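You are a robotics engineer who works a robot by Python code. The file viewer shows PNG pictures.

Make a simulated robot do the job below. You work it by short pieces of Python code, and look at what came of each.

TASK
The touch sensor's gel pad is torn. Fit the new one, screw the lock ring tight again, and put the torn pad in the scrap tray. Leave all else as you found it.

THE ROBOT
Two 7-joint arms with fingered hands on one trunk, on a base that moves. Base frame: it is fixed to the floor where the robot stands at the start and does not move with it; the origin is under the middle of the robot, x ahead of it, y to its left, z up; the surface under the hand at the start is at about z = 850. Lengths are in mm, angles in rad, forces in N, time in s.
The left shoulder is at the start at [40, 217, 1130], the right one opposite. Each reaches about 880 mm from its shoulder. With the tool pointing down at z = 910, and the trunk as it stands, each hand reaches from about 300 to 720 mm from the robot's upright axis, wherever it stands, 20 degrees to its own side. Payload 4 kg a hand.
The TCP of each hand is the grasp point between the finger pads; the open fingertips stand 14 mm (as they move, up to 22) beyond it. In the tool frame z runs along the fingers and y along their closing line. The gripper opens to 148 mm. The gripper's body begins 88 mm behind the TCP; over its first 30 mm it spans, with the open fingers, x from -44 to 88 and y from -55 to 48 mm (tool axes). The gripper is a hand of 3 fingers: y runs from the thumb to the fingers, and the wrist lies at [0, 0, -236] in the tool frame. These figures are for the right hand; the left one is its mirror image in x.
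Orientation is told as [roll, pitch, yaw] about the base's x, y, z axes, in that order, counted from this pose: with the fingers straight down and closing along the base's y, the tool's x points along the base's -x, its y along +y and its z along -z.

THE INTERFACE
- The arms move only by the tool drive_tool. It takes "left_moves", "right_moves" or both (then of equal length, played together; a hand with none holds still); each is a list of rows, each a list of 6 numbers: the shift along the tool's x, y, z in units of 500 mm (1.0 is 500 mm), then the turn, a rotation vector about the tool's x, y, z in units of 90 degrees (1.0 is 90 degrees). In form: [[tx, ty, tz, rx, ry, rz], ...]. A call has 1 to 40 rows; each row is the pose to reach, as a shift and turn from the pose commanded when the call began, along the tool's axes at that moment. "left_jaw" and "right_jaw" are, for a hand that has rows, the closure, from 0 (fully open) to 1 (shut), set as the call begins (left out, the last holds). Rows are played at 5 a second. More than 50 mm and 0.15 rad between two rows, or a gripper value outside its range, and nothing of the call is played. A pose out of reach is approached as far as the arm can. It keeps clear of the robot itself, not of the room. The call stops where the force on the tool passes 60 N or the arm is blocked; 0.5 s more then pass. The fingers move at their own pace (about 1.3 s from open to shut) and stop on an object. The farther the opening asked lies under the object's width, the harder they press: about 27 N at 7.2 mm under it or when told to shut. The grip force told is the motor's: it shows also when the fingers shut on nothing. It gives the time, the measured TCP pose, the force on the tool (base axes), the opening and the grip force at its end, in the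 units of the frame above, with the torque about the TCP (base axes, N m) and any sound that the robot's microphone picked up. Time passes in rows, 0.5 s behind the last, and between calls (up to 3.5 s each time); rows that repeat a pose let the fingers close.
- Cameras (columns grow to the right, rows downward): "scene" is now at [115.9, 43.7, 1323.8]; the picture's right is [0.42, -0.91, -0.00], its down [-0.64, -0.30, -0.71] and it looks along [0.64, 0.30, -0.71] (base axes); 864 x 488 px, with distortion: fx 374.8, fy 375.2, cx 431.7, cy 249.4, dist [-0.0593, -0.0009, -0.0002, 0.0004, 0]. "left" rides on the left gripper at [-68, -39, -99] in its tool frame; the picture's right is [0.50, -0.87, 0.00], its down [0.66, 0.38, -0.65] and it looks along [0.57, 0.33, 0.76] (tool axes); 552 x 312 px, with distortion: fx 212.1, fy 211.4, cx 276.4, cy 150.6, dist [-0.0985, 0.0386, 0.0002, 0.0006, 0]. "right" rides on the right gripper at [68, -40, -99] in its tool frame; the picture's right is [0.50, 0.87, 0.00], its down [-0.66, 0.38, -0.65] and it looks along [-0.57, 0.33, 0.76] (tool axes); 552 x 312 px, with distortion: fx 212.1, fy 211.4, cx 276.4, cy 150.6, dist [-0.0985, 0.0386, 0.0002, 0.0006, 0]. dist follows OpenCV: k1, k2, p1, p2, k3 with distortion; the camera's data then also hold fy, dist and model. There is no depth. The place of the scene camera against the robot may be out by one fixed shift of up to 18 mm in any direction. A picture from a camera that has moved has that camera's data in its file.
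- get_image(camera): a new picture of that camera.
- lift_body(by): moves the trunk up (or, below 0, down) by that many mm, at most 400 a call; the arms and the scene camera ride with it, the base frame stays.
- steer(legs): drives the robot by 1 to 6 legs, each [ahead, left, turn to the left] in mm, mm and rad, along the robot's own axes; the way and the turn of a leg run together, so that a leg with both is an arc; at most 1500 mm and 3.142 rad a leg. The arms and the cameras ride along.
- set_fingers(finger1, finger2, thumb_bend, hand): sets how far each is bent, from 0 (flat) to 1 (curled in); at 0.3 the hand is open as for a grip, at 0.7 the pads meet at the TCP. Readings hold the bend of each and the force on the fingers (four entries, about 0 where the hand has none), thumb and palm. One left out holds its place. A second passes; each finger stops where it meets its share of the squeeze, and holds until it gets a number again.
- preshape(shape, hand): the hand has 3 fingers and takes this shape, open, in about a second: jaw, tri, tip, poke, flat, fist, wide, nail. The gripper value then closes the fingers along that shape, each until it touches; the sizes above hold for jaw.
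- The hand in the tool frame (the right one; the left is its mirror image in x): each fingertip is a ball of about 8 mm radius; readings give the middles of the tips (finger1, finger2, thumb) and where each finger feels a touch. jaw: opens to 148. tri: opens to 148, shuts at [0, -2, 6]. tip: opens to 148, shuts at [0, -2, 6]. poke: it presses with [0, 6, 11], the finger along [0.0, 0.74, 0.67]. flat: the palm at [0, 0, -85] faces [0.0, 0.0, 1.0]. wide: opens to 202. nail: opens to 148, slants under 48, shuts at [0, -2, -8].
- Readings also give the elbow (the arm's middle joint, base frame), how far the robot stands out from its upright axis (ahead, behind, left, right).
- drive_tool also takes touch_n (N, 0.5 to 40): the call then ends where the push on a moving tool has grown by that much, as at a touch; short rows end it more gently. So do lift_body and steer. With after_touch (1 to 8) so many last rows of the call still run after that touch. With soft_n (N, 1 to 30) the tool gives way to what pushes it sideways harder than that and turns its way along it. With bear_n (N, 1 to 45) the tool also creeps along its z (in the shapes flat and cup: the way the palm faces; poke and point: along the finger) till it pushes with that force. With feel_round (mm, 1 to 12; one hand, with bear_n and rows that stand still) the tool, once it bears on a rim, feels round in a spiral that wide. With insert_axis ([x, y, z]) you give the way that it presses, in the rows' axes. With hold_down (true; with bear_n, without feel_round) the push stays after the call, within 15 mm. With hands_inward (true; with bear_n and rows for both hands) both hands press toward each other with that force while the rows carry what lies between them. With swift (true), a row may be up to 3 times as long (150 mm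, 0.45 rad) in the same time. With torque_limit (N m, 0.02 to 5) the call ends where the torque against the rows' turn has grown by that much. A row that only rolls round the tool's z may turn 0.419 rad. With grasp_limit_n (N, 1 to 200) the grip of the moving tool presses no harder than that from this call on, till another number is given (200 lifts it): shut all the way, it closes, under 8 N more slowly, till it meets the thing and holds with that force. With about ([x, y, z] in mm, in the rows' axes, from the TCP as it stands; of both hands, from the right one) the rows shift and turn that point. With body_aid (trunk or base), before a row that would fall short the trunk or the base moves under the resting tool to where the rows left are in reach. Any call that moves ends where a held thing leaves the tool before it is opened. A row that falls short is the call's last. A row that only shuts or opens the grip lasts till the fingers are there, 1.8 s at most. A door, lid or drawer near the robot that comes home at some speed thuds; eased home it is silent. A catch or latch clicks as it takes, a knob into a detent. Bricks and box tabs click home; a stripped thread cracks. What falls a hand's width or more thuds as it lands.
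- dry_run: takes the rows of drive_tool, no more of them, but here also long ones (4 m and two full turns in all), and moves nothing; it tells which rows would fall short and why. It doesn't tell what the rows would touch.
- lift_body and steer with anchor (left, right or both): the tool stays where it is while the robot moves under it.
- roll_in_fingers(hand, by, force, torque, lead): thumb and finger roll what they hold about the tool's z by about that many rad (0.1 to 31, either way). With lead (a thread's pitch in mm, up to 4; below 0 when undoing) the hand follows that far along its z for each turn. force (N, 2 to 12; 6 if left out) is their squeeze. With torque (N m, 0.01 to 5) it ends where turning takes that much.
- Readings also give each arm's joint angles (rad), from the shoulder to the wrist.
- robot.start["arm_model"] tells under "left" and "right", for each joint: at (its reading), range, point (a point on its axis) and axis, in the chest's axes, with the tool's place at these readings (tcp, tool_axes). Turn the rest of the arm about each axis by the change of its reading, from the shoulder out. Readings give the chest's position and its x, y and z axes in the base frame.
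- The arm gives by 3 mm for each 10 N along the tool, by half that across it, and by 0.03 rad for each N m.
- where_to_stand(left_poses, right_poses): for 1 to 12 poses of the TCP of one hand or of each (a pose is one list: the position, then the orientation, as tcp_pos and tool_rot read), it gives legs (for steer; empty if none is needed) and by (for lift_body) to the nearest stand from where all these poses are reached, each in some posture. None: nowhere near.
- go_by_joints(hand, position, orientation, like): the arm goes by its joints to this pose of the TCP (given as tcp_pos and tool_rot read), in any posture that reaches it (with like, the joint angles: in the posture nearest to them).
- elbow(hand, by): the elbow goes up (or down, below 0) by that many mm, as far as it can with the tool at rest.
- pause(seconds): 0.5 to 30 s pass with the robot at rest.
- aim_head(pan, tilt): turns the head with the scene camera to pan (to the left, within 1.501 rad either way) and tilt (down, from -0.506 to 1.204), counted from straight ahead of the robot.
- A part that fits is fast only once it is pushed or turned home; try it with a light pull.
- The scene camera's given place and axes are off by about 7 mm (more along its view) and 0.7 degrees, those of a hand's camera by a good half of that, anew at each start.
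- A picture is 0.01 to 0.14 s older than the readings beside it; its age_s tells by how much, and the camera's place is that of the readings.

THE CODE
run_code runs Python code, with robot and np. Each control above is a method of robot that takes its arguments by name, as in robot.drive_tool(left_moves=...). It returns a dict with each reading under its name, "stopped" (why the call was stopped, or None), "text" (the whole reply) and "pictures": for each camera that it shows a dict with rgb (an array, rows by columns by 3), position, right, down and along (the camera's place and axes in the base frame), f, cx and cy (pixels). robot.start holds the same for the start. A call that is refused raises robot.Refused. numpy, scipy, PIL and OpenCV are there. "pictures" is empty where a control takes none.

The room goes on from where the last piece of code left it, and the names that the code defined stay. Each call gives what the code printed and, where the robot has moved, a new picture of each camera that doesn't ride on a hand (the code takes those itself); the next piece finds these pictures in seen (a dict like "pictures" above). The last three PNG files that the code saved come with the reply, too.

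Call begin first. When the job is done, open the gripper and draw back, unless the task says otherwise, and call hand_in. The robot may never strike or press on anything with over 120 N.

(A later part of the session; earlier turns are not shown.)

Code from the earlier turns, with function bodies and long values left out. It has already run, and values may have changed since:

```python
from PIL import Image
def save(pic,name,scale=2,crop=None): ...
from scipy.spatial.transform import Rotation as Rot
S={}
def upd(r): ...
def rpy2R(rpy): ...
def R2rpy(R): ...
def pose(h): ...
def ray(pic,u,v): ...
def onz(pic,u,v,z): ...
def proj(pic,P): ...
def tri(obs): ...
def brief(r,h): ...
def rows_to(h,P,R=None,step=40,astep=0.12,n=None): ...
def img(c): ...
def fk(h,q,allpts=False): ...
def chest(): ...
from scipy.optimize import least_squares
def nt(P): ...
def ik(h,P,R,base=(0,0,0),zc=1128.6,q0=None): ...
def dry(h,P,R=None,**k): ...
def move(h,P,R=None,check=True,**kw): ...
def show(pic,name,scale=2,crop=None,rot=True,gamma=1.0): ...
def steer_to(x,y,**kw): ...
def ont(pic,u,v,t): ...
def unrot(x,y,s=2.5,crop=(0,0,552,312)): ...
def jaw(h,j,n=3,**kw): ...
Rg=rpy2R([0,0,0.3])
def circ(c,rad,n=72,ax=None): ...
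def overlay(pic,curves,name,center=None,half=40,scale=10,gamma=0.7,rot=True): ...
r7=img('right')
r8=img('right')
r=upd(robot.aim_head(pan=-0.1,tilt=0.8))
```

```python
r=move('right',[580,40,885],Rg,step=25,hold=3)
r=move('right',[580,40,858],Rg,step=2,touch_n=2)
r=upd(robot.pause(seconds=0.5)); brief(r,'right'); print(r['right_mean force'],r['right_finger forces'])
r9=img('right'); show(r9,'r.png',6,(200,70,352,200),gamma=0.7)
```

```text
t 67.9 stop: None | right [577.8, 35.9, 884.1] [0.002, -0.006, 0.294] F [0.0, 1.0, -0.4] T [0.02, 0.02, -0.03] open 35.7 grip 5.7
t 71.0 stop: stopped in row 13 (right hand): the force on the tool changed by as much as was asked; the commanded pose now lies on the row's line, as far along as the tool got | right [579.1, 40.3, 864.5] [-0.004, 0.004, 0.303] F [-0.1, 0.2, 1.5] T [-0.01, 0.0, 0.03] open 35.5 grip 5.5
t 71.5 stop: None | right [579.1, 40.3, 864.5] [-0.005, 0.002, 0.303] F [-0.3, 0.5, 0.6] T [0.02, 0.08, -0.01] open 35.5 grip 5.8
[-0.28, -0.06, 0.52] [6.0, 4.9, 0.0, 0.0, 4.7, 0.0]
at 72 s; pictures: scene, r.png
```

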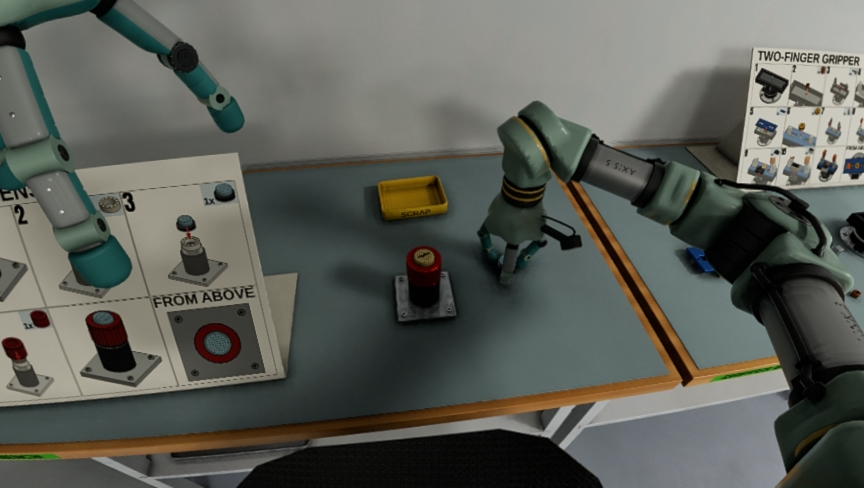

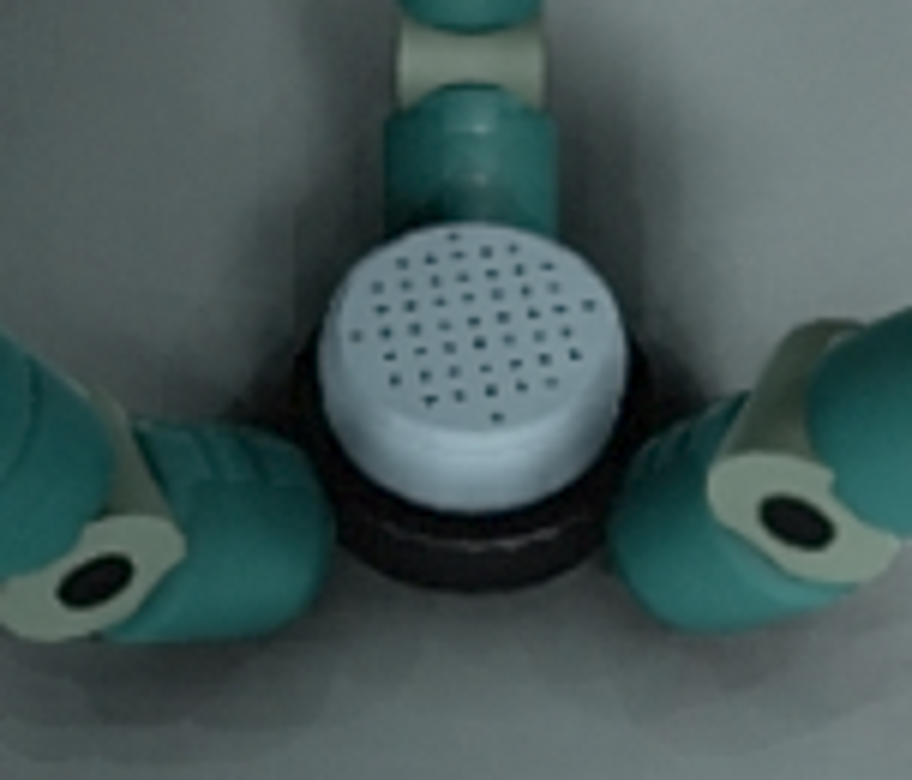

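```python
NEW=np.array([579.1,40.3])
r=jaw('right',0.55,n=5)
cal=[]
def snap(h='right'):
    r=upd(robot.pause(seconds=0.5)); p=img(h); p['P'],p['R']=pose(h); return p
cal.append(snap())
r=move('right',[579,40,905],Rg,step=15,hold=2); cal.append(snap())
for yaw,off in ((1.4,(0,0,0)),(-0.9,(0,0,0)),(-2.0,(0,0,0)),(-2.9,(0,0,0))):
    R_=rpy2R([0,0,yaw]); 
    r=move('right',np.array([579,40,900])+off,R_,astep=0.14,hold=2); cal.append(snap())
print(S['right_joint angles'])
ims=[overlay(p,[circ([*NEW,870],12)],None,half=40,scale=5) for p in cal]
Image.fromarray(np.vstack([np.hstack(ims[:3]),np.hstack(ims[3:])])).save('a.png')
```

```text
0.55 open 66.3 grip 0.0 [[35.5, 20.3, 4.9], [-36.5, 21.7, 6.0], [0.5, -40.8, 5.7]] [0.53, 0.52, 0.52] [0.4, 1.1, 0.0, 0.1, 0.1, 0.1] None
t 75.4 stop: None | right [577.6, 38.9, 907.7] [-0.004, 0.004, 0.303] F [-0.9, 0.0, -0.2] T [0.04, 0.02, -0.03] open 66.3 grip 0.1
t 78.0 stop: None | right [579.2, 41.1, 897.8] [0.001, -0.006, 1.399] F [0.7, -0.6, -0.8] T [-0.01, 0.02, -0.02] open 66.3 grip 0.1
t 82.5 stop: None | right [580.0, 39.1, 901.0] [0.001, 0.002, -0.903] F [0.2, -0.5, 0.2] T [-0.01, 0.0, 0.0] open 66.3 grip 0.1
Traceback (most recent call last):
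  File "code23", line 11, in <module>
    r=move('right',np.array([579,40,900])+off,R_,astep=0.14,hold=2); cal.append(snap())
  File "code12", line 6, in move
    if 'every row' not in t: raise RuntimeError(t)
                             ^^^^^^^^^^^^^^^^^^^^^
RuntimeError: right hand would fall short: row 4, 5, 6, 7, 8 (row 4: joint 5, 7 at its end (1 is at the shoulder); short by 1.0 mm and 0.07 rad; another posture of the arm reaches the last pose; with body_aid the robot looks for a place from which the rows are in reach)
at 83 s; pictures: scene
```

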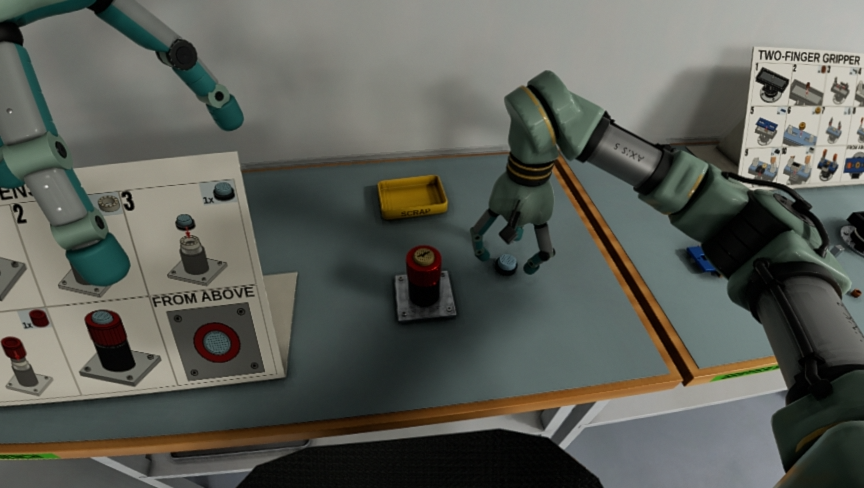

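```python
for yaw,off in ((1.0,(0,0,30)),(2.5,(0,0,0)),(3.7,(0,0,0))):
    R_=rpy2R([0,0,yaw]); 
    r=move('right',np.array([579,40,900])+off,R_,astep=0.14,hold=2); cal.append(snap())
print(S['right_joint angles'])
ims=[overlay(p,[circ([*NEW,870],12)],None,half=36,scale=6) for p in cal]
ims.append(ims[0]*0)
Image.fromarray(np.vstack([np.hstack(ims[:4]),np.hstack(ims[4:8])])).save('a.png')
```

```text
t 86.2 stop: None | right [577.8, 39.7, 929.2] [0.005, 0.004, 1.002] F [0.4, 0.6, 1.0] T [-0.01, -0.03, 0.01] open 66.3 grip 0.0
t 89.6 stop: None | right [579.4, 40.6, 901.7] [0.0, 0.002, 2.499] F [0.6, 0.7, -0.3] T [0.02, -0.02, 0.0] open 66.3 grip 0.0
t 92.7 stop: None | right [578.3, 40.0, 898.5] [-0.001, -0.003, -2.579] F [-0.6, -0.6, -0.4] T [0.0, 0.03, 0.01] open 66.3 grip 0.0
[1.744, 0.602, -1.848, 1.653, -1.941, 1.655, -1.506]
at 93 s; pictures: scene, a.png
```

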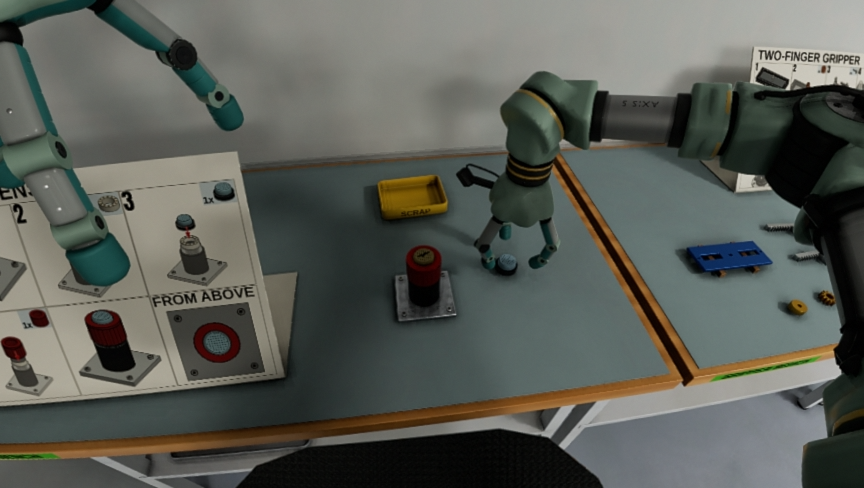

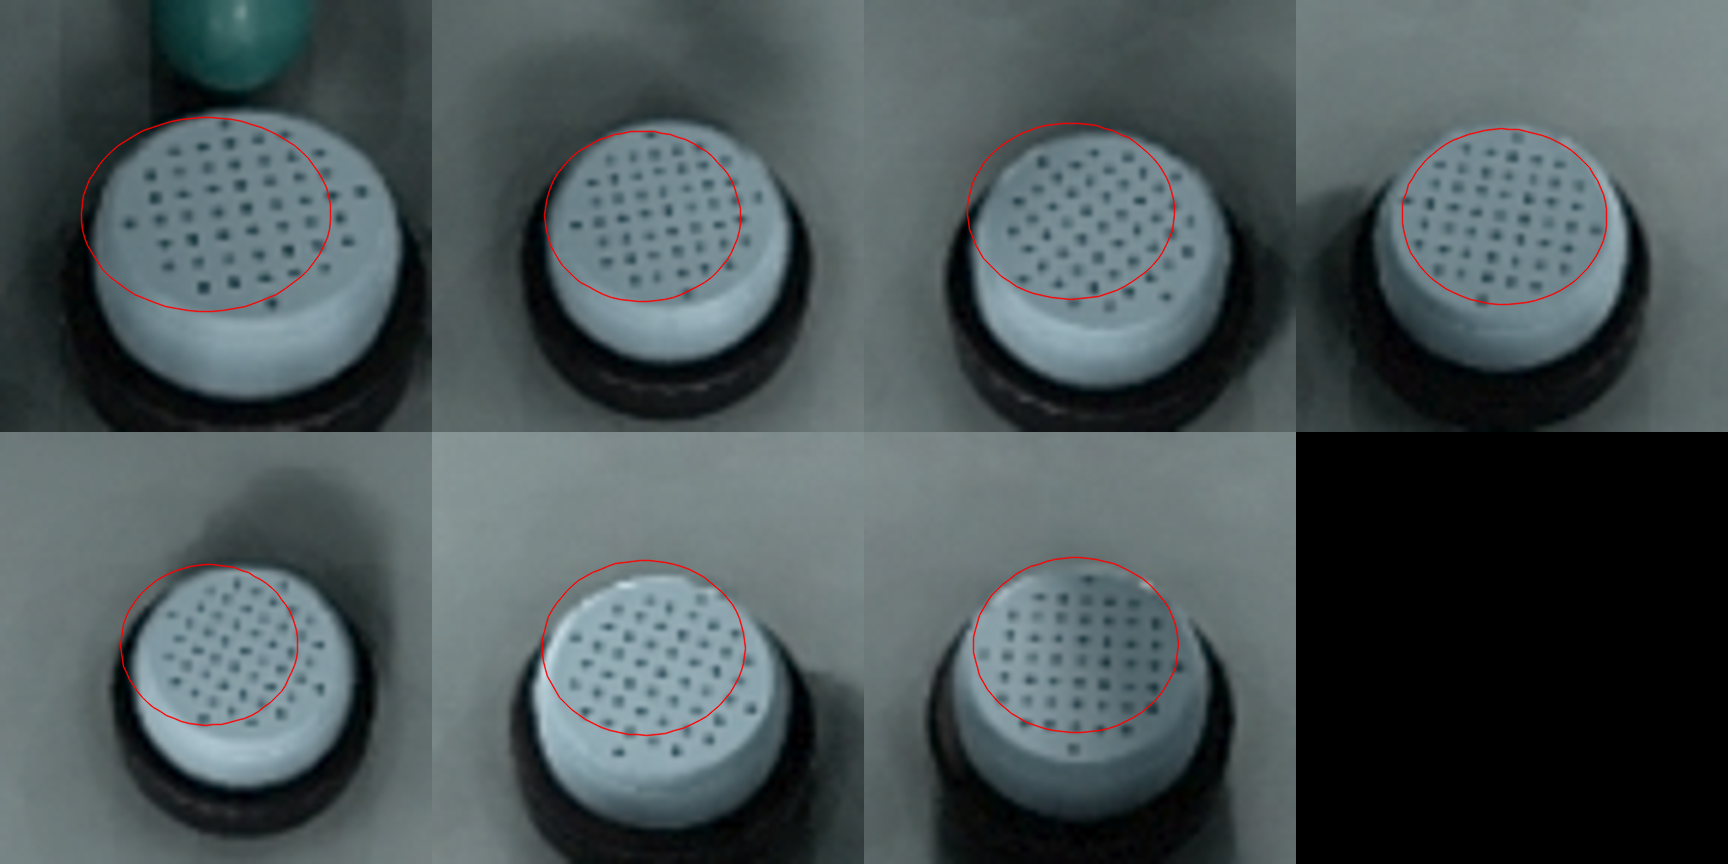

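```python
from scipy import ndimage as ndi
cent=[(246,208),(669-432,213),(1102-864,226),(1501-1296,216),(244,650-432),(661-432,667-432),(1081-864,660-432)]
obs=[]
for p,(x,y) in zip(cal,cent):
    c0=proj(p,np.mean(circ([*NEW,870],12),0))[0]; x0,y0=int(c0[0])-36,int(c0[1])-36
    obs.append(np.array([x0+(431-x+0.5)/6-0.5,y0+(431-y+0.5)/6-0.5]))
G=np.array([(i,j) for i in range(-4,5) for j in range(-4,5) if i*i+j*j<=16],float)
def corr(p,x):
    q=dict(p); Rc=np.stack([p['right'],p['down'],p['along']],1)
    q['position']=np.array(p['position'])+Rc@x[:3]
    Rn=Rc@Rot.from_rotvec(x[3:6]).as_matrix(); q['right'],q['down'],q['along']=Rn.T
    return q
def f(x): return np.r_[np.concatenate([proj(corr(p,x),x[6:9])[0]-o for p,o in zip(cal,obs)])/0.7,x[:3]/4,x[3:6]/0.007]
s=least_squares(f,np.r_[np.zeros(6),NEW,870]); print(s.x.round(4),s.fun.round(1))
# grid fit per picture
dots=[]
for p,o in zip(cal,obs):
    g=p['rgb'].astype(float).mean(2); d=ndi.gaussian_filter(g,1.6)-ndi.gaussian_filter(g,0.6)
    q=corr(p,s.x); best=None
    def model(y):
        c_,s_=np.cos(y[2]),np.sin(y[2]); pts=np.c_[y[0]+y[3]*(G[:,0]*c_-G[:,1]*s_),y[1]+y[3]*(G[:,0]*s_+G[:,1]*c_),np.full(len(G),s.x[8])]
        return proj(q,pts)
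    def sc_(y):
        m=model(y); return -ndi.map_coordinates(d,[m[:,1],m[:,0]],order=3).mean()
    c3=onz(q,*o,s.x[8])
    from scipy.optimize import minimize
    cand=min(((sc_([c3[0],c3[1],a,sp]),a,sp) for a in np.arange(0,1.57,0.04) for sp in (2.6,2.7,2.8,2.9,3.0)))
    m=minimize(sc_,[c3[0],c3[1],cand[1],cand[2]],method='Nelder-Mead',options=dict(initial_simplex=np.array([c3[0],c3[1],cand[1],cand[2]])+np.vstack([np.zeros(4),np.diag([.3,.3,.02,.05])])))
    print(m.x.round(3),round(m.fun,2)); dots.append((m.x,model(m.x)))
```

```text
[ 2.035200e+00  8.283000e-01  7.552000e-01 -1.500000e-03 -6.000000e-04
 -1.300000e-03  5.812342e+02  4.058920e+01  8.693599e+02] [ 1.4 -0.3  0.1  0.1 -0.8  0.8 -2.4  1.2  1.4  0.  -0.7 -1.   1.  -0.6
  0.5  0.2  0.2 -0.2 -0.1 -0.2]
[581.856  40.344   1.012   2.864] -25.13
[581.304  40.865   1.009   2.864] -20.82
[580.985  39.992   1.009   2.853] -22.96
[581.222  42.006   1.01    2.839] -21.02
[582.048  40.466   1.012   2.857] -20.57
[581.323  40.304   1.009   2.847] -29.33
[580.725  40.565   1.01    2.865] -19.62
at 93 s; pictures: none, as the robot has not moved
```

```python
XC=s.x[:6].copy()
print(obs[0], unrot(474,319,6,(200,70,352,200)), cal[0]['P'])
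q=corr(r9,XC); print(onz(q,*unrot(474,319,6,(200,70,352,200)),869.4))
for p in cal:
    print((p['R'].T@(p['position']-p['P'])).round(2),(p['R'].T@p['along']).round(4))
_snap=snap
def snap(h='right'):
    p=_snap(h)
    return corr(p,XC) if h=='right' else p
r=move('right',[579,40,990],step=25)
sv=[]
for yaw in (3.6,2.0,0.4,-0.9):
    r=move('right',[526,186,975],rpy2R([0,0,yaw]),astep=0.14,hold=2); sv.append(snap()); print(S['right_joint angles'],S['right_elbow'])
ims=[overlay(p,[circ([526,186,937],24)],None,half=55,scale=5,center=[526,186,920]) for p in sv]
Image.fromarray(np.vstack([np.hstack(ims[:2]),np.hstack(ims[2:4])])).save('a.png')
```

```text
[271.41666667 144.75      ] (272.5, 146.33333333333334) [581.5  41.9 864.8]
[580.51084702  42.55778122 869.4       ]
[  69.38  -40.5  -100.08] [-0.5659  0.3272  0.7568]
[ 67.83 -39.14 -98.57] [-0.5677  0.3273  0.7553]
[ 69.06 -39.36 -99.36] [-0.566   0.3279  0.7563]
[ 69.92 -38.35 -98.01] [-0.5652  0.326   0.7577]
[ 67.13 -40.95 -99.11] [-0.5653  0.3282  0.7568]
[ 67.99 -39.45 -98.86] [-0.5659  0.3271  0.7568]
[ 68.79 -39.17 -99.27] [-0.5684  0.3257  0.7555]
t 94.5 stop: None | right [581.1, 37.7, 990.7] [-0.001, -0.001, -2.581] F [0.4, -0.5, 1.1] T [0.01, 0.0, 0.0] open 66.3 grip 0.1
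t 96.1 stop: None | right [524.1, 188.5, 974.8] [-0.005, 0.003, -2.683] F [1.1, 0.6, -0.2] T [0.01, -0.03, -0.03] open 66.3 grip 0.1
[1.843, 0.288, -1.728, 1.644, -1.869, 1.773, -1.148] [452.0, -81.7, 1232.4]
t 99.5 stop: None | right [526.1, 185.6, 974.8] [-0.003, 0.005, 2.001] F [0.9, -0.6, 0.1] T [0.0, 0.03, 0.01] open 66.3 grip 0.1
[1.723, 0.305, -1.567, 1.651, -2.075, 1.963, 0.38] [460.7, -87.3, 1196.6]
t 103.3 stop: None | right [524.7, 186.7, 973.7] [0.003, 0.006, 0.399] F [-0.1, 0.1, -0.1] T [0.0, 0.0, 0.0] open 66.3 grip 0.1
[1.6, 0.293, -1.389, 1.642, -2.295, 2.187, 1.866] [461.7, -81.9, 1158.7]
t 106.3 stop: None | right [526.8, 184.7, 977.4] [0.001, 0.004, -0.9] F [0.0, 0.4, -0.6] T [-0.03, -0.03, 0.02] open 66.3 grip 0.1
[1.492, 0.264, -1.204, 1.644, -2.594, 2.473, 2.965] [460.0, -73.6, 1121.9]
at 107 s; pictures: scene, a.png
```

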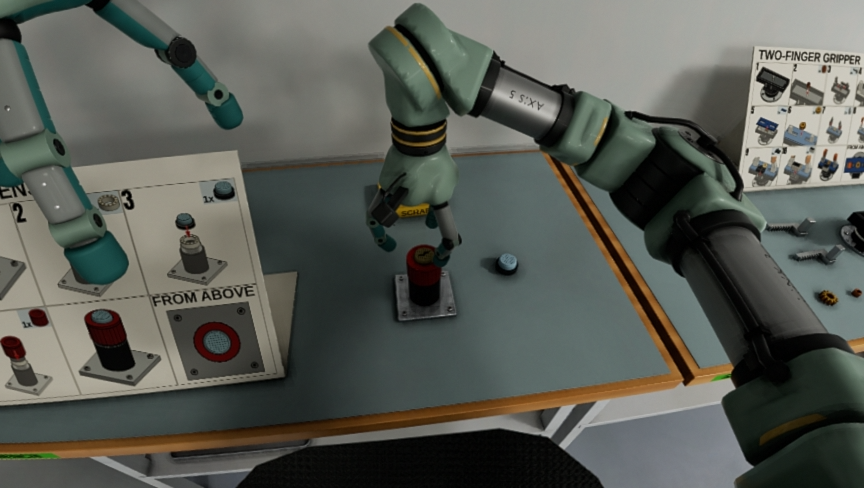

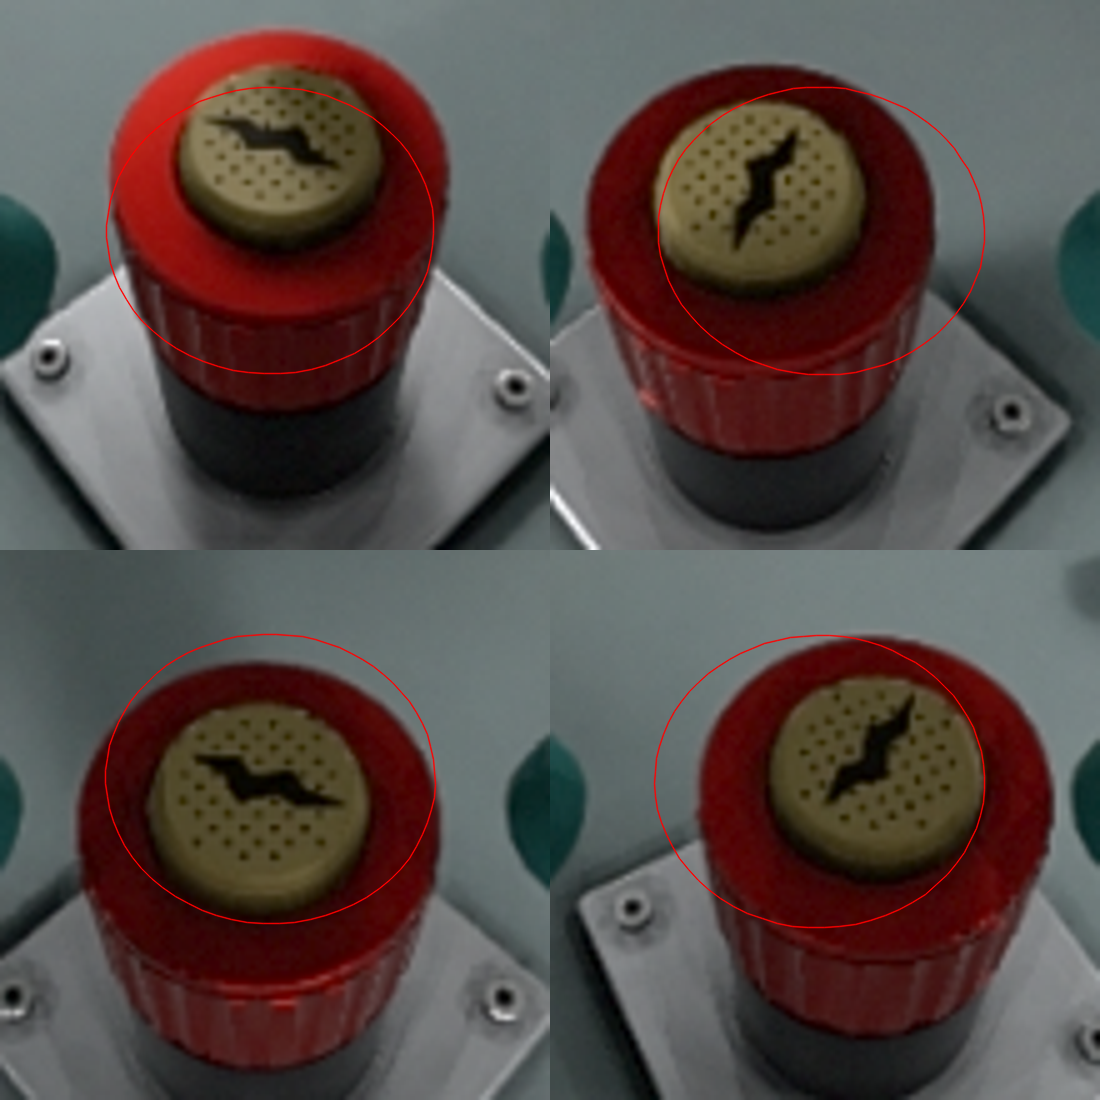

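```python
def unov(p,x,y,center,half,scale):
    c0=proj(p,center)[0] if len(center)==3 else center
    x0,y0=int(c0[0])-half,int(c0[1])-half; N=2*half*scale
    return x0+(N-1-x+0.5)/scale-0.5,y0+(N-1-y+0.5)/scale-0.5
U=lambda i,x,y:(sv[i],*unov(sv[i],x%550,y%550,[526,186,920],55,5))
print(tri([U(0,202,120),U(1,735,252),U(2,346,802),U(3,914,695)]))
print(tri([U(0,342,168),U(1,797,129),U(2,194,759),U(3,827,804)]))
# edge points of the red region's far silhouette
def redmask(p):
    a=p['rgb'].astype(float); return (a[...,0]-a[...,1])/(a.sum(2)+15)
def edgepts(p,m,c,rad,lev,angs,w=5):
    out=[]
    for a in angs:
        rs=np.linspace(rad-w,rad+w,61); P=np.c_[c[0]+rs*np.cos(a),c[1]+rs*np.sin(a),np.full(61,c[2])]
        uv=proj(p,P); v=ndi.map_coordinates(m,[uv[:,1],uv[:,0]],order=1)
        l_=(v[:5].mean()+v[-5:].mean())/2 if lev is None else lev
        k=np.where((v[:-1]>l_)&(v[1:]<=l_))[0]
        if len(k): k=k[-1]; t=(v[k]-l_)/(v[k]-v[k+1]); out.append(uv[k]*(1-t)+uv[k+1]*t)
    return np.array(out)
c=np.array([521,179,939.]);rad=25.5
for it in range(3):
    E=[]
    for p in sv:
        a0=np.arctan2(*(c-p['position'])[[1,0]]); a=p['rgb'].astype(float)
        E.append(edgepts(p,-a[...,1],c,rad,None,a0+np.linspace(-1.5,1.5,31),3))
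    def f(x): return np.concatenate([[np.linalg.norm(onz(p,*e,x[2])[:2]-x[:2])-x[3] for e in ee] for p,ee in zip(sv,E)])
    s_=least_squares(f,[*c,rad],loss='soft_l1',f_scale=0.3); c=s_.x[:3];rad=s_.x[3]; print(s_.x.round(2),np.std(s_.fun).round(2))
cs=[circ(c,rad),circ([c[0],c[1],c[2]-36],rad),circ([c[0],c[1],857],23),circ([c[0],c[1],c[2]+6],13),circ(c,15.5)]
ims=[overlay(p,cs,None,half=55,scale=5,center=[521,179,915]) for p in sv]
Image.fromarray(np.vstack([np.hstack(ims[:2]),np.hstack(ims[2:4])])).save('a.png')
```

```text
(array([527.6651424 , 170.87453668, 945.56634554]), [0.4320065633440875, 0.5067572738981893, 0.6430350793882029, 0.13905415468577748])
(array([515.67366962, 189.00964207, 945.53867042]), [0.11816962124735368, 0.21499398944861756, 0.5253178819774221, 0.42716256788312523])
[519.88 179.79 939.4   25.32] 0.29
[519.87 179.83 939.53  25.25] 0.29
[519.87 179.83 939.52  25.25] 0.29
at 107 s; pictures: a.png
```

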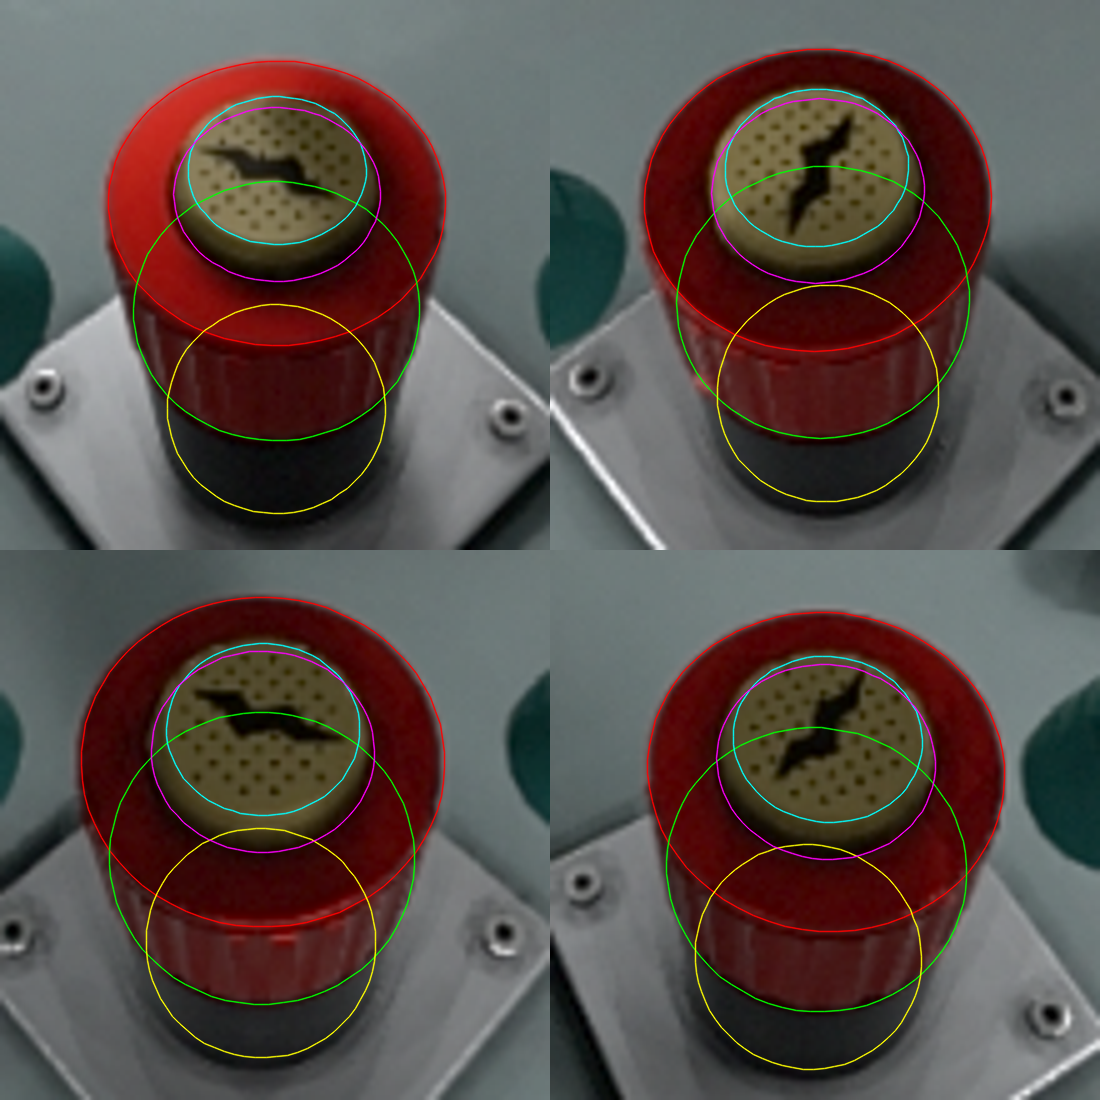

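```python
AX=np.array([519.9,179.8])
CAMOFF=np.array([68.6,-39.6,-99.0])
class Cmd: pass
cm=Cmd(); cm.P=np.array([526,186,976.]); cm.yaw=-0.9; cm.tilt=np.zeros(2)
def Rof(yaw,tilt=None):
    t=cm.tilt if tilt is None else tilt
    return Rot.from_rotvec([t[0],t[1],0]).as_matrix()@rpy2R([0,0,yaw])
print(pose('right')[0],S['right_tool_rot'])
def go(P=None,yaw=None,step=20,astep=0.14,hold=2,jaw=None,filt=0.3,check=True,quiet=False,n=None,**kw):
    P=cm.P.copy() if P is None else np.array(P,float); yaw=cm.yaw if yaw is None else yaw
    Rc=rpy2R([0,0,cm.yaw]); dt=Rc.T@(P-cm.P); da=-(yaw-cm.yaw)
    if n is None: n=max(1,int(np.ceil(max(np.linalg.norm(dt)/step,abs(da)/astep))))
    rows=[list(dt*i/n/500)+[0,0,da*i/n/(np.pi/2)] for i in range(1,n+1)]; rows+=[rows[-1]]*hold
    if check:
        t=robot.dry_run(right_moves=rows)['text']
        if 'every row' not in t: raise RuntimeError(t)
    a={'right_moves':rows}
    if jaw is not None: a['right_jaw']=jaw
    r=upd(robot.drive_tool(**a,**kw))
    Pm=np.array(r['right_tcp_pos']); ym=r['right_tool_rot'][2]; ym=ym+2*np.pi*np.round((yaw-ym)/(2*np.pi))
    if r['stopped'] or 'bear_n' in kw:
        if r['stopped']:
            d=P-cm.P
            if np.linalg.norm(d)>1e-6 and abs(da)<1e-6: cm.P=cm.P+d*np.clip((Pm-cm.P)@d/(d@d),0,1)
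            else: cm.P=np.array([P[0],P[1],Pm[2]])
            if abs(da)>1e-6:
                ym=r['right_tool_rot'][2]; mid=(yaw+cm.yaw)/2; cm.yaw=ym+2*np.pi*np.round((mid-ym)/(2*np.pi))
        else: cm.P=np.array([P[0],P[1],Pm[2]]); cm.yaw=yaw
    else:
        cm.P=P+filt*(Pm-P); cm.yaw=yaw+filt*(ym-yaw)
    if not quiet: brief(r,'right')
    return r
r=go([*AX,960],-0.9)
r=go([*AX,932],-0.9,step=8,hold=3,touch_n=4)
p=snap(); print(p['position']-p['R']@CAMOFF,p['P'])
r=jaw('right',1.0,n=10,grasp_limit_n=10); brief(r,'right'); print(r['right_touch'],r['right_mean force'])
p=snap(); show(p,'r.png',5,(180,50,372,230),gamma=0.7)
```

```text
[526.6 184.7 977.3] [0.002, 0.002, -0.898]
t 107.5 stop: None | right [521.6, 178.5, 960.5] [0.004, 0.0, -0.898] F [0.3, 0.1, 0.5] T [0.01, 0.02, -0.01] open 66.3 grip 0.1
t 109.4 stop: None | right [521.4, 177.9, 931.7] [0.002, 0.002, -0.898] F [0.6, -0.4, 1.3] T [0.03, 0.01, -0.01] open 66.3 grip 0.0
[524.53846376 179.18994265 932.21567987] [521.4 177.9 931.8]
1.0 open 48.2 grip 9.7 [[28.3, 16.7, 5.6], [-24.6, 13.4, 5.7], [-0.2, -31.2, 5.1]] [0.57, 0.59, 0.57] [9.9, 9.0, 0.0, 0.0, 7.5, 0.0] None
t 112.7 stop: None | right [521.4, 178.2, 931.3] [0.004, 0.002, -0.898] F [1.6, 1.9, 0.2] T [0.04, -0.01, 0.0] open 48.2 grip 9.7
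[[24.0, 13.8, 4.4], [-19.7, 11.7, 5.9], [-0.2, -25.7, 4.4]] [0.97, 0.66, 0.13]
at 113 s; pictures: scene, r.png
```

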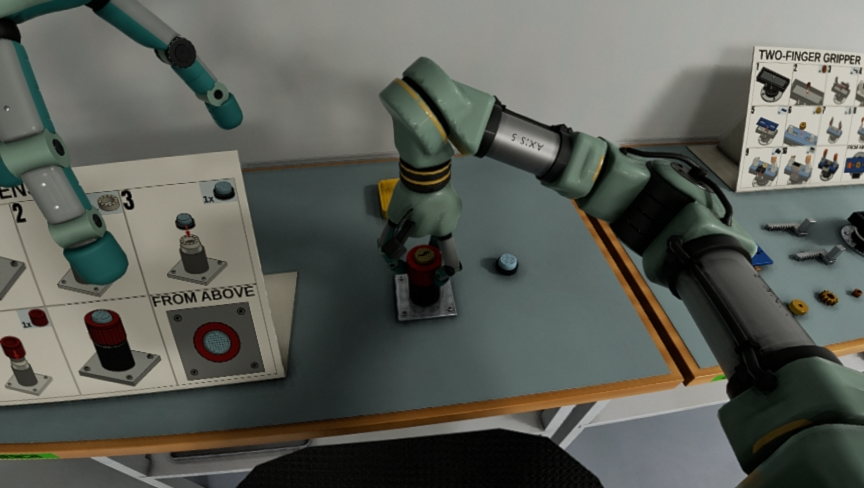

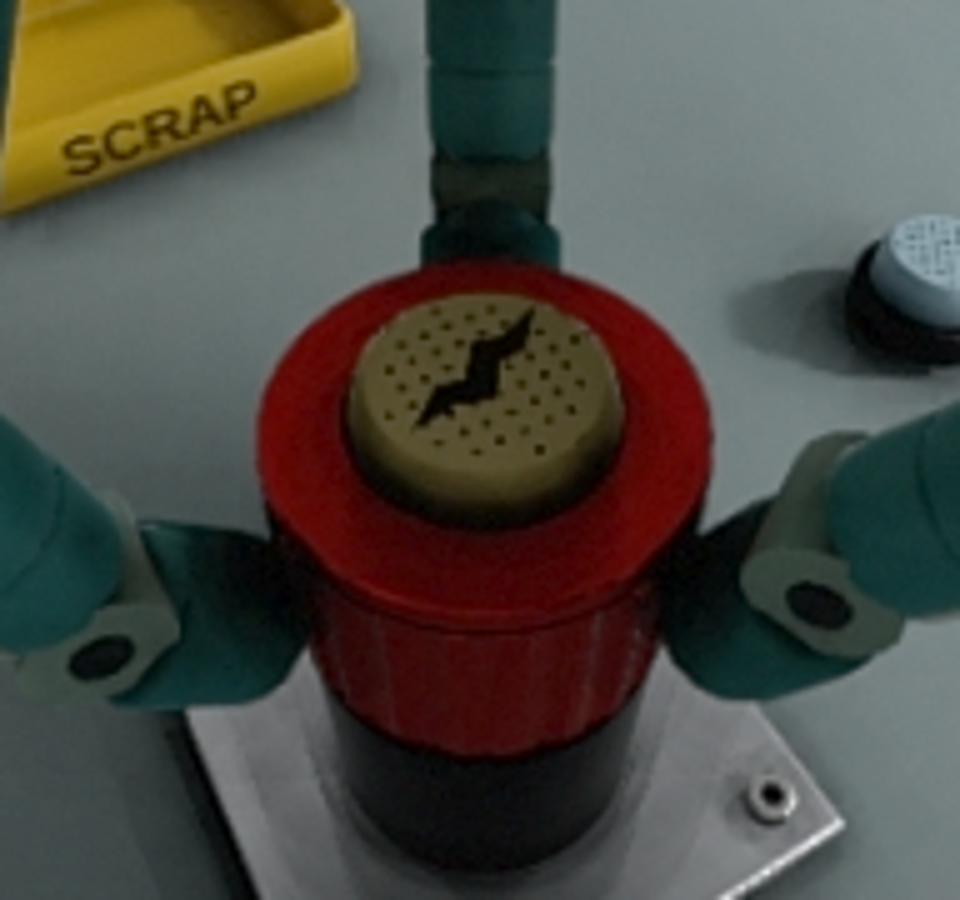

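```python
def off_tips(r=None):
    r=S if r is None else r
    T=np.array(r['right_fingertips'])[:,:2]; u=np.array([[.866,.5],[-.866,.5],[0,-1]])
    o=(2/3)*((T*u).sum(1)[:,None]*u).sum(0)
    return (rpy2R(r['right_tool_rot'])@[o[0],o[1],0])[:2]
def rel(d,**kw): return go(cm.P+np.array(d,float),filt=0,**kw)
o=off_tips(); print(o)
r=rel([o[0],o[1],0],hold=3); print(off_tips(),r['right_mean force'],r['right_finger forces'])
r=jaw('right',1.0,n=5,grasp_limit_n=30); print(off_tips(),r['right_mean force'],r['right_touch'])
cm.P[:2]=AX
for i in range(4):
    r=go(yaw=cm.yaw+0.08,astep=0.04,hold=1,filt=0,torque_limit=1.5); print(r['right_touch'])
p=snap(); show(p,'r.png',5,(180,50,372,230),gamma=0.7)
```

```text
[-2.14754339  1.87217398]
t 114.1 stop: None | right [520.9, 178.5, 931.0] [0.011, 0.001, -0.902] F [7.1, -3.6, 1.0] T [-0.01, -0.03, 0.04] open 48.6 grip 9.7
[-0.40225444  1.18987191] [6.93, -3.58, 1.2] [9.0, 10.8, 0.1, 0.0, 7.5, 0.0]
1.0 open 48.0 grip 26.9 [[27.8, 16.7, 5.0], [-25.3, 15.0, 4.3], [0.0, -30.6, 5.2]] [0.58, 0.59, 0.57] [24.6, 25.0, 0.0, 0.0, 23.6, 0.1] None
[-0.91332809  1.49681624] [6.47, -3.73, 0.2] [[23.1, 14.3, 4.9], [-21.0, 13.9, 5.0], [-0.2, -25.7, 5.4]]
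t 116.1 stop: None | right [520.5, 179.4, 930.3] [0.007, 0.002, -0.834] F [7.3, -0.9, 0.6] T [0.05, -0.1, -0.23] open 48.0 grip 27.0
[[21.6, 15.4, 4.9], [-23.0, 11.9, 4.8], [0.8, -25.2, 4.8]]
t 116.9 stop: None | right [520.6, 179.6, 930.3] [0.01, 0.0, -0.756] F [4.9, -2.7, 0.5] T [0.04, -0.01, -0.32] open 48.0 grip 26.9
[[21.9, 15.0, 4.4], [-22.7, 11.6, 5.3], [0.5, -24.6, 5.9]]
t 117.7 stop: None | right [520.8, 179.3, 930.4] [0.011, -0.001, -0.677] F [7.4, -3.4, -0.1] T [0.05, -0.03, -0.27] open 47.8 grip 27.0
[[21.5, 15.2, 4.6], [-21.9, 12.6, 4.7], [-0.6, -25.3, 5.8]]
t 118.5 stop: None | right [521.0, 179.5, 932.1] [0.015, 0.0, -0.597] F [9.7, -3.7, -1.0] T [0.03, -0.03, -0.2] open 47.8 grip 26.7
[[23.0, 14.1, 4.7], [-21.3, 13.0, 4.9], [0.0, -25.1, 5.7]]
at 119 s; pictures: scene, r.png
```

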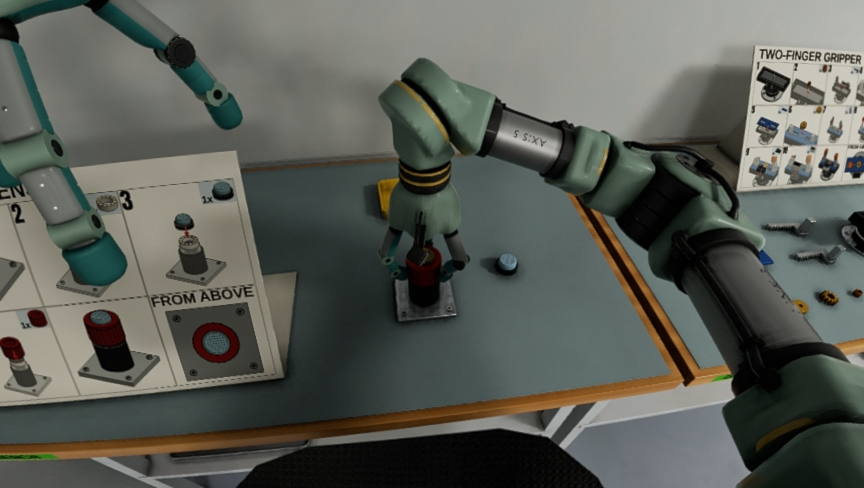

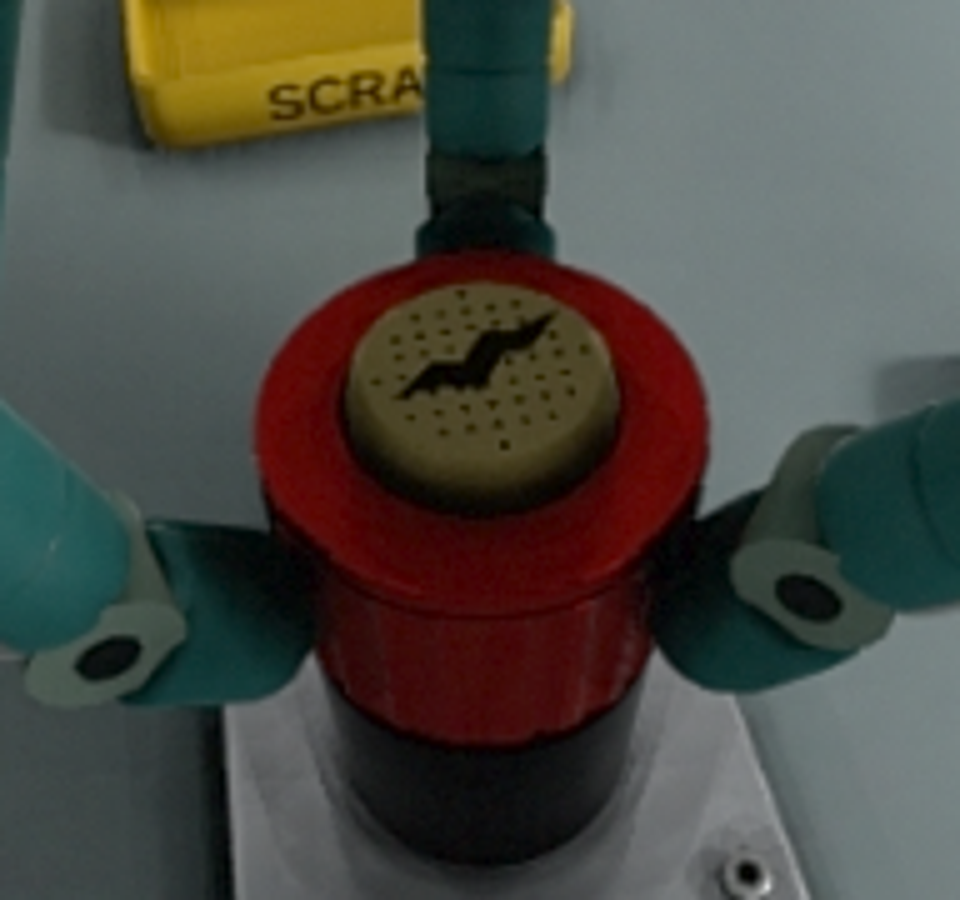

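```python
turned=0.32
r=jaw('right',0.58,n=4); brief(r,'right')
r=jaw('right',1.0,n=8,grasp_limit_n=15); brief(r,'right'); print(off_tips(),r['right_mean force'])
for i in range(4):
    r=go(yaw=cm.yaw+0.4,astep=0.1,hold=2,filt=0,torque_limit=1.0); turned+=0.4; print(round(turned,2),r['right_mean force'],off_tips())
p=snap(); show(p,'r.png',5,(180,50,372,230),gamma=0.7)
```

```text
0.58 open 62.3 grip 0.1 [[33.8, 20.6, 6.3], [-33.8, 19.4, 6.2], [-0.3, -38.9, 6.5]] [0.53, 0.53, 0.53] [0.1, 0.1, 0.0, 0.1, 0.1, 0.0] None
t 121.1 stop: None | right [520.7, 179.8, 932.1] [0.01, 0.0, -0.593] F [0.7, 1.0, 0.0] T [0.01, 0.0, 0.02] open 62.3 grip 0.1
1.0 open 47.7 grip 15.2 [[27.3, 15.7, 5.9], [-26.5, 14.9, 4.5], [0.1, -30.3, 5.2]] [0.57, 0.58, 0.57] [12.7, 12.5, 0.1, 0.0, 13.8, 0.1] None
t 124.6 stop: None | right [520.7, 180.0, 931.7] [0.004, 0.002, -0.58] F [-0.7, -1.4, -2.6] T [0.0, -0.01, -0.04] open 47.7 grip 15.2
[-0.29193406  0.70565025] [-0.25, -0.13, -0.24]
t 125.8 stop: None | right [520.1, 178.4, 931.4] [0.008, -0.004, -0.18] F [4.5, -1.4, -2.2] T [-0.01, -0.05, -0.06] open 47.4 grip 15.4
0.72 [4.06, -1.79, -2.73] [0.31044926 0.80520237]
t 127.1 stop: None | right [519.7, 179.8, 930.3] [0.006, -0.007, 0.219] F [4.6, -1.0, -2.1] T [0.01, -0.01, -0.05] open 47.0 grip 15.3
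1.12 [5.23, -1.17, -3.14] [-0.75828937 -0.05451179]
t 128.4 stop: None | right [519.7, 179.9, 930.2] [0.003, -0.012, 0.619] F [3.6, 0.5, 0.5] T [0.0, 0.08, -0.01] open 47.1 grip 15.5
1.52 [4.44, -0.04, -0.14] [-0.13736221  0.40153161]
t 129.7 stop: None | right [519.5, 180.2, 930.3] [0.0, -0.013, 1.019] F [4.2, -0.9, -0.5] T [0.02, 0.05, 0.0] open 46.8 grip 15.2
1.92 [4.58, -0.23, 0.01] [-0.28287742  0.31635588]
at 130 s; pictures: scene, r.png
```

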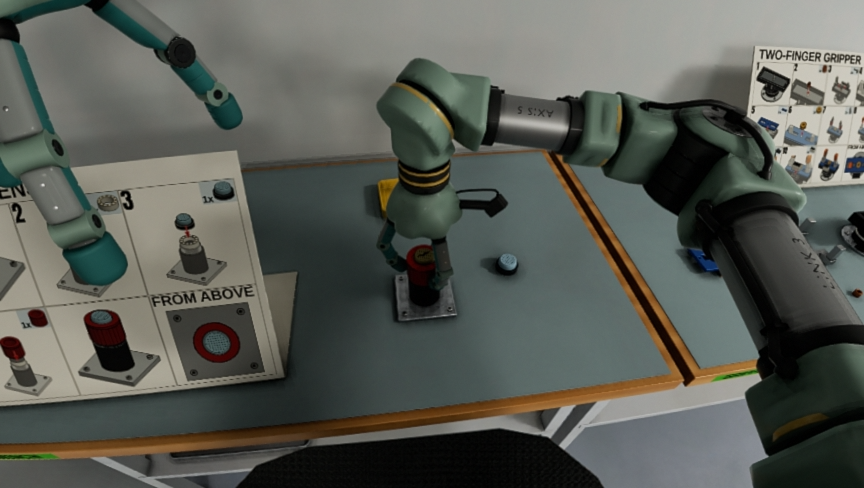

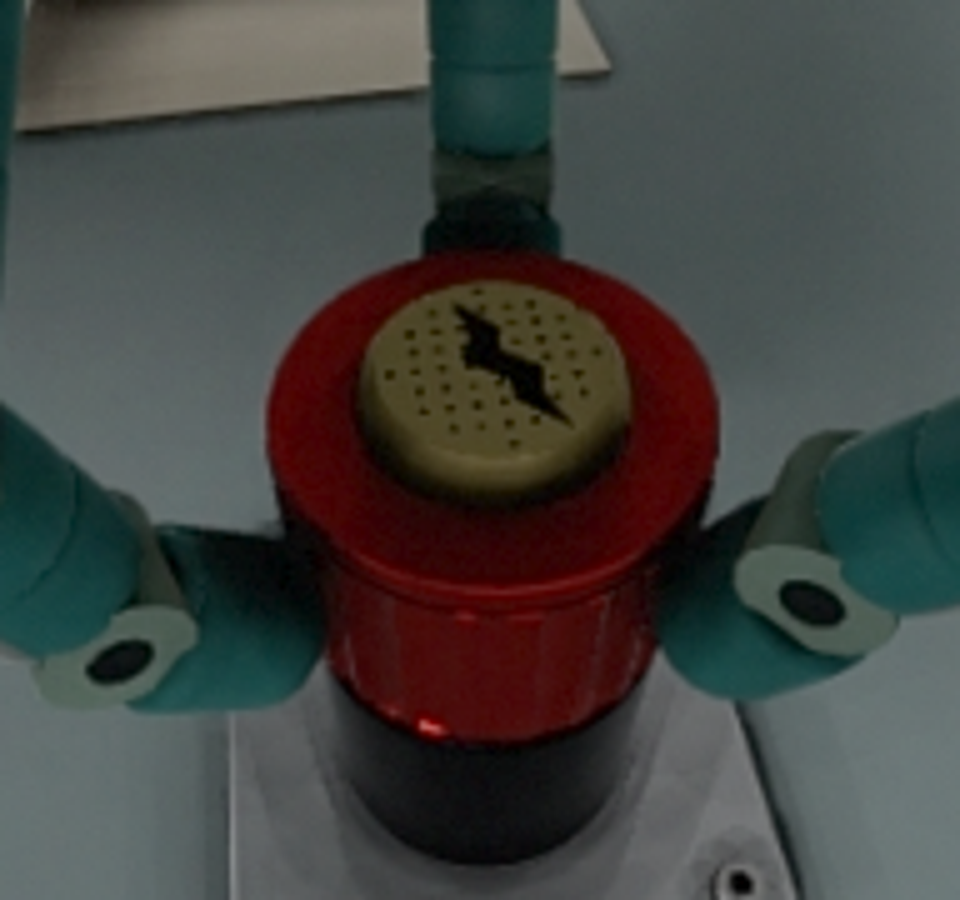

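```python
def unscrew(n,da=0.4,fz=-3):
    global turned
    for i in range(n):
        F=np.array(S['right_mean force']); d=np.r_[np.clip(F[:2]*0.1,-.6,.6),np.clip(0.25*(F[2]-fz),-1,1)]
        r=go(cm.P+d,yaw=cm.yaw+da,astep=0.1,hold=2,filt=0,torque_limit=0.8,quiet=True); turned+=da
        print(round(turned,2),'yaw',round(cm.yaw,2),'cmd',cm.P.round(1),r['right_tcp_pos'],r['right_tool_rot'][:2],r['right_mean force'],r['right_torque'],r['stopped'],[r[k] for k in r if 'sound' in k])
        if r['stopped']: break
unscrew(8)
print(S['right_joint angles'],S['right_elbow'])
p=snap(); show(p,'r.png',5,(180,50,372,230),gamma=0.7)
```

```text
2.32 yaw 1.42 cmd [520.3 179.8 932.6] [520.8, 179.8, 931.8] [-0.003, -0.007] [2.93, -1.15, -1.79] [-0.04, 0.08, -0.04] None []
2.72 yaw 1.82 cmd [520.6 179.7 932.9] [520.6, 179.9, 932.0] [-0.007, -0.001] [3.42, -0.55, -1.84] [-0.01, 0.04, -0.05] None []
3.12 yaw 2.22 cmd [521.  179.7 933.2] [521.0, 180.4, 931.5] [0.0, 0.002] [2.87, 0.96, -4.62] [-0.01, 0.02, -0.05] None []
3.52 yaw 2.62 cmd [521.3 179.8 932.8] [520.9, 180.4, 931.5] [-0.001, 0.0] [1.36, 0.82, -4.12] [-0.07, -0.01, -0.07] None []
3.92 yaw 3.02 cmd [521.4 179.8 932.5] [520.8, 180.3, 931.5] [-0.003, -0.002] [1.26, 0.21, -2.34] [-0.06, -0.05, -0.02] None []
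4.32 yaw 3.42 cmd [521.5 179.9 932.7] [521.2, 180.5, 931.6] [0.004, 0.002] [-1.86, -1.22, -1.46] [-0.04, 0.03, -0.06] None []
4.72 yaw 3.82 cmd [521.3 179.7 933.1] [520.8, 180.4, 931.8] [0.0, -0.001] [-0.37, 0.29, -2.36] [0.01, -0.05, -0.04] None []
5.12 yaw 4.22 cmd [521.3 179.8 933.2] [520.5, 180.1, 931.8] [-0.001, 0.006] [-0.37, -2.47, -1.29] [-0.03, -0.04, -0.03] None []
[1.826, 0.307, -1.824, 1.709, -1.841, 1.628, -1.681] [451.8, -90.3, 1221.2]
at 141 s; pictures: scene, r.png
```

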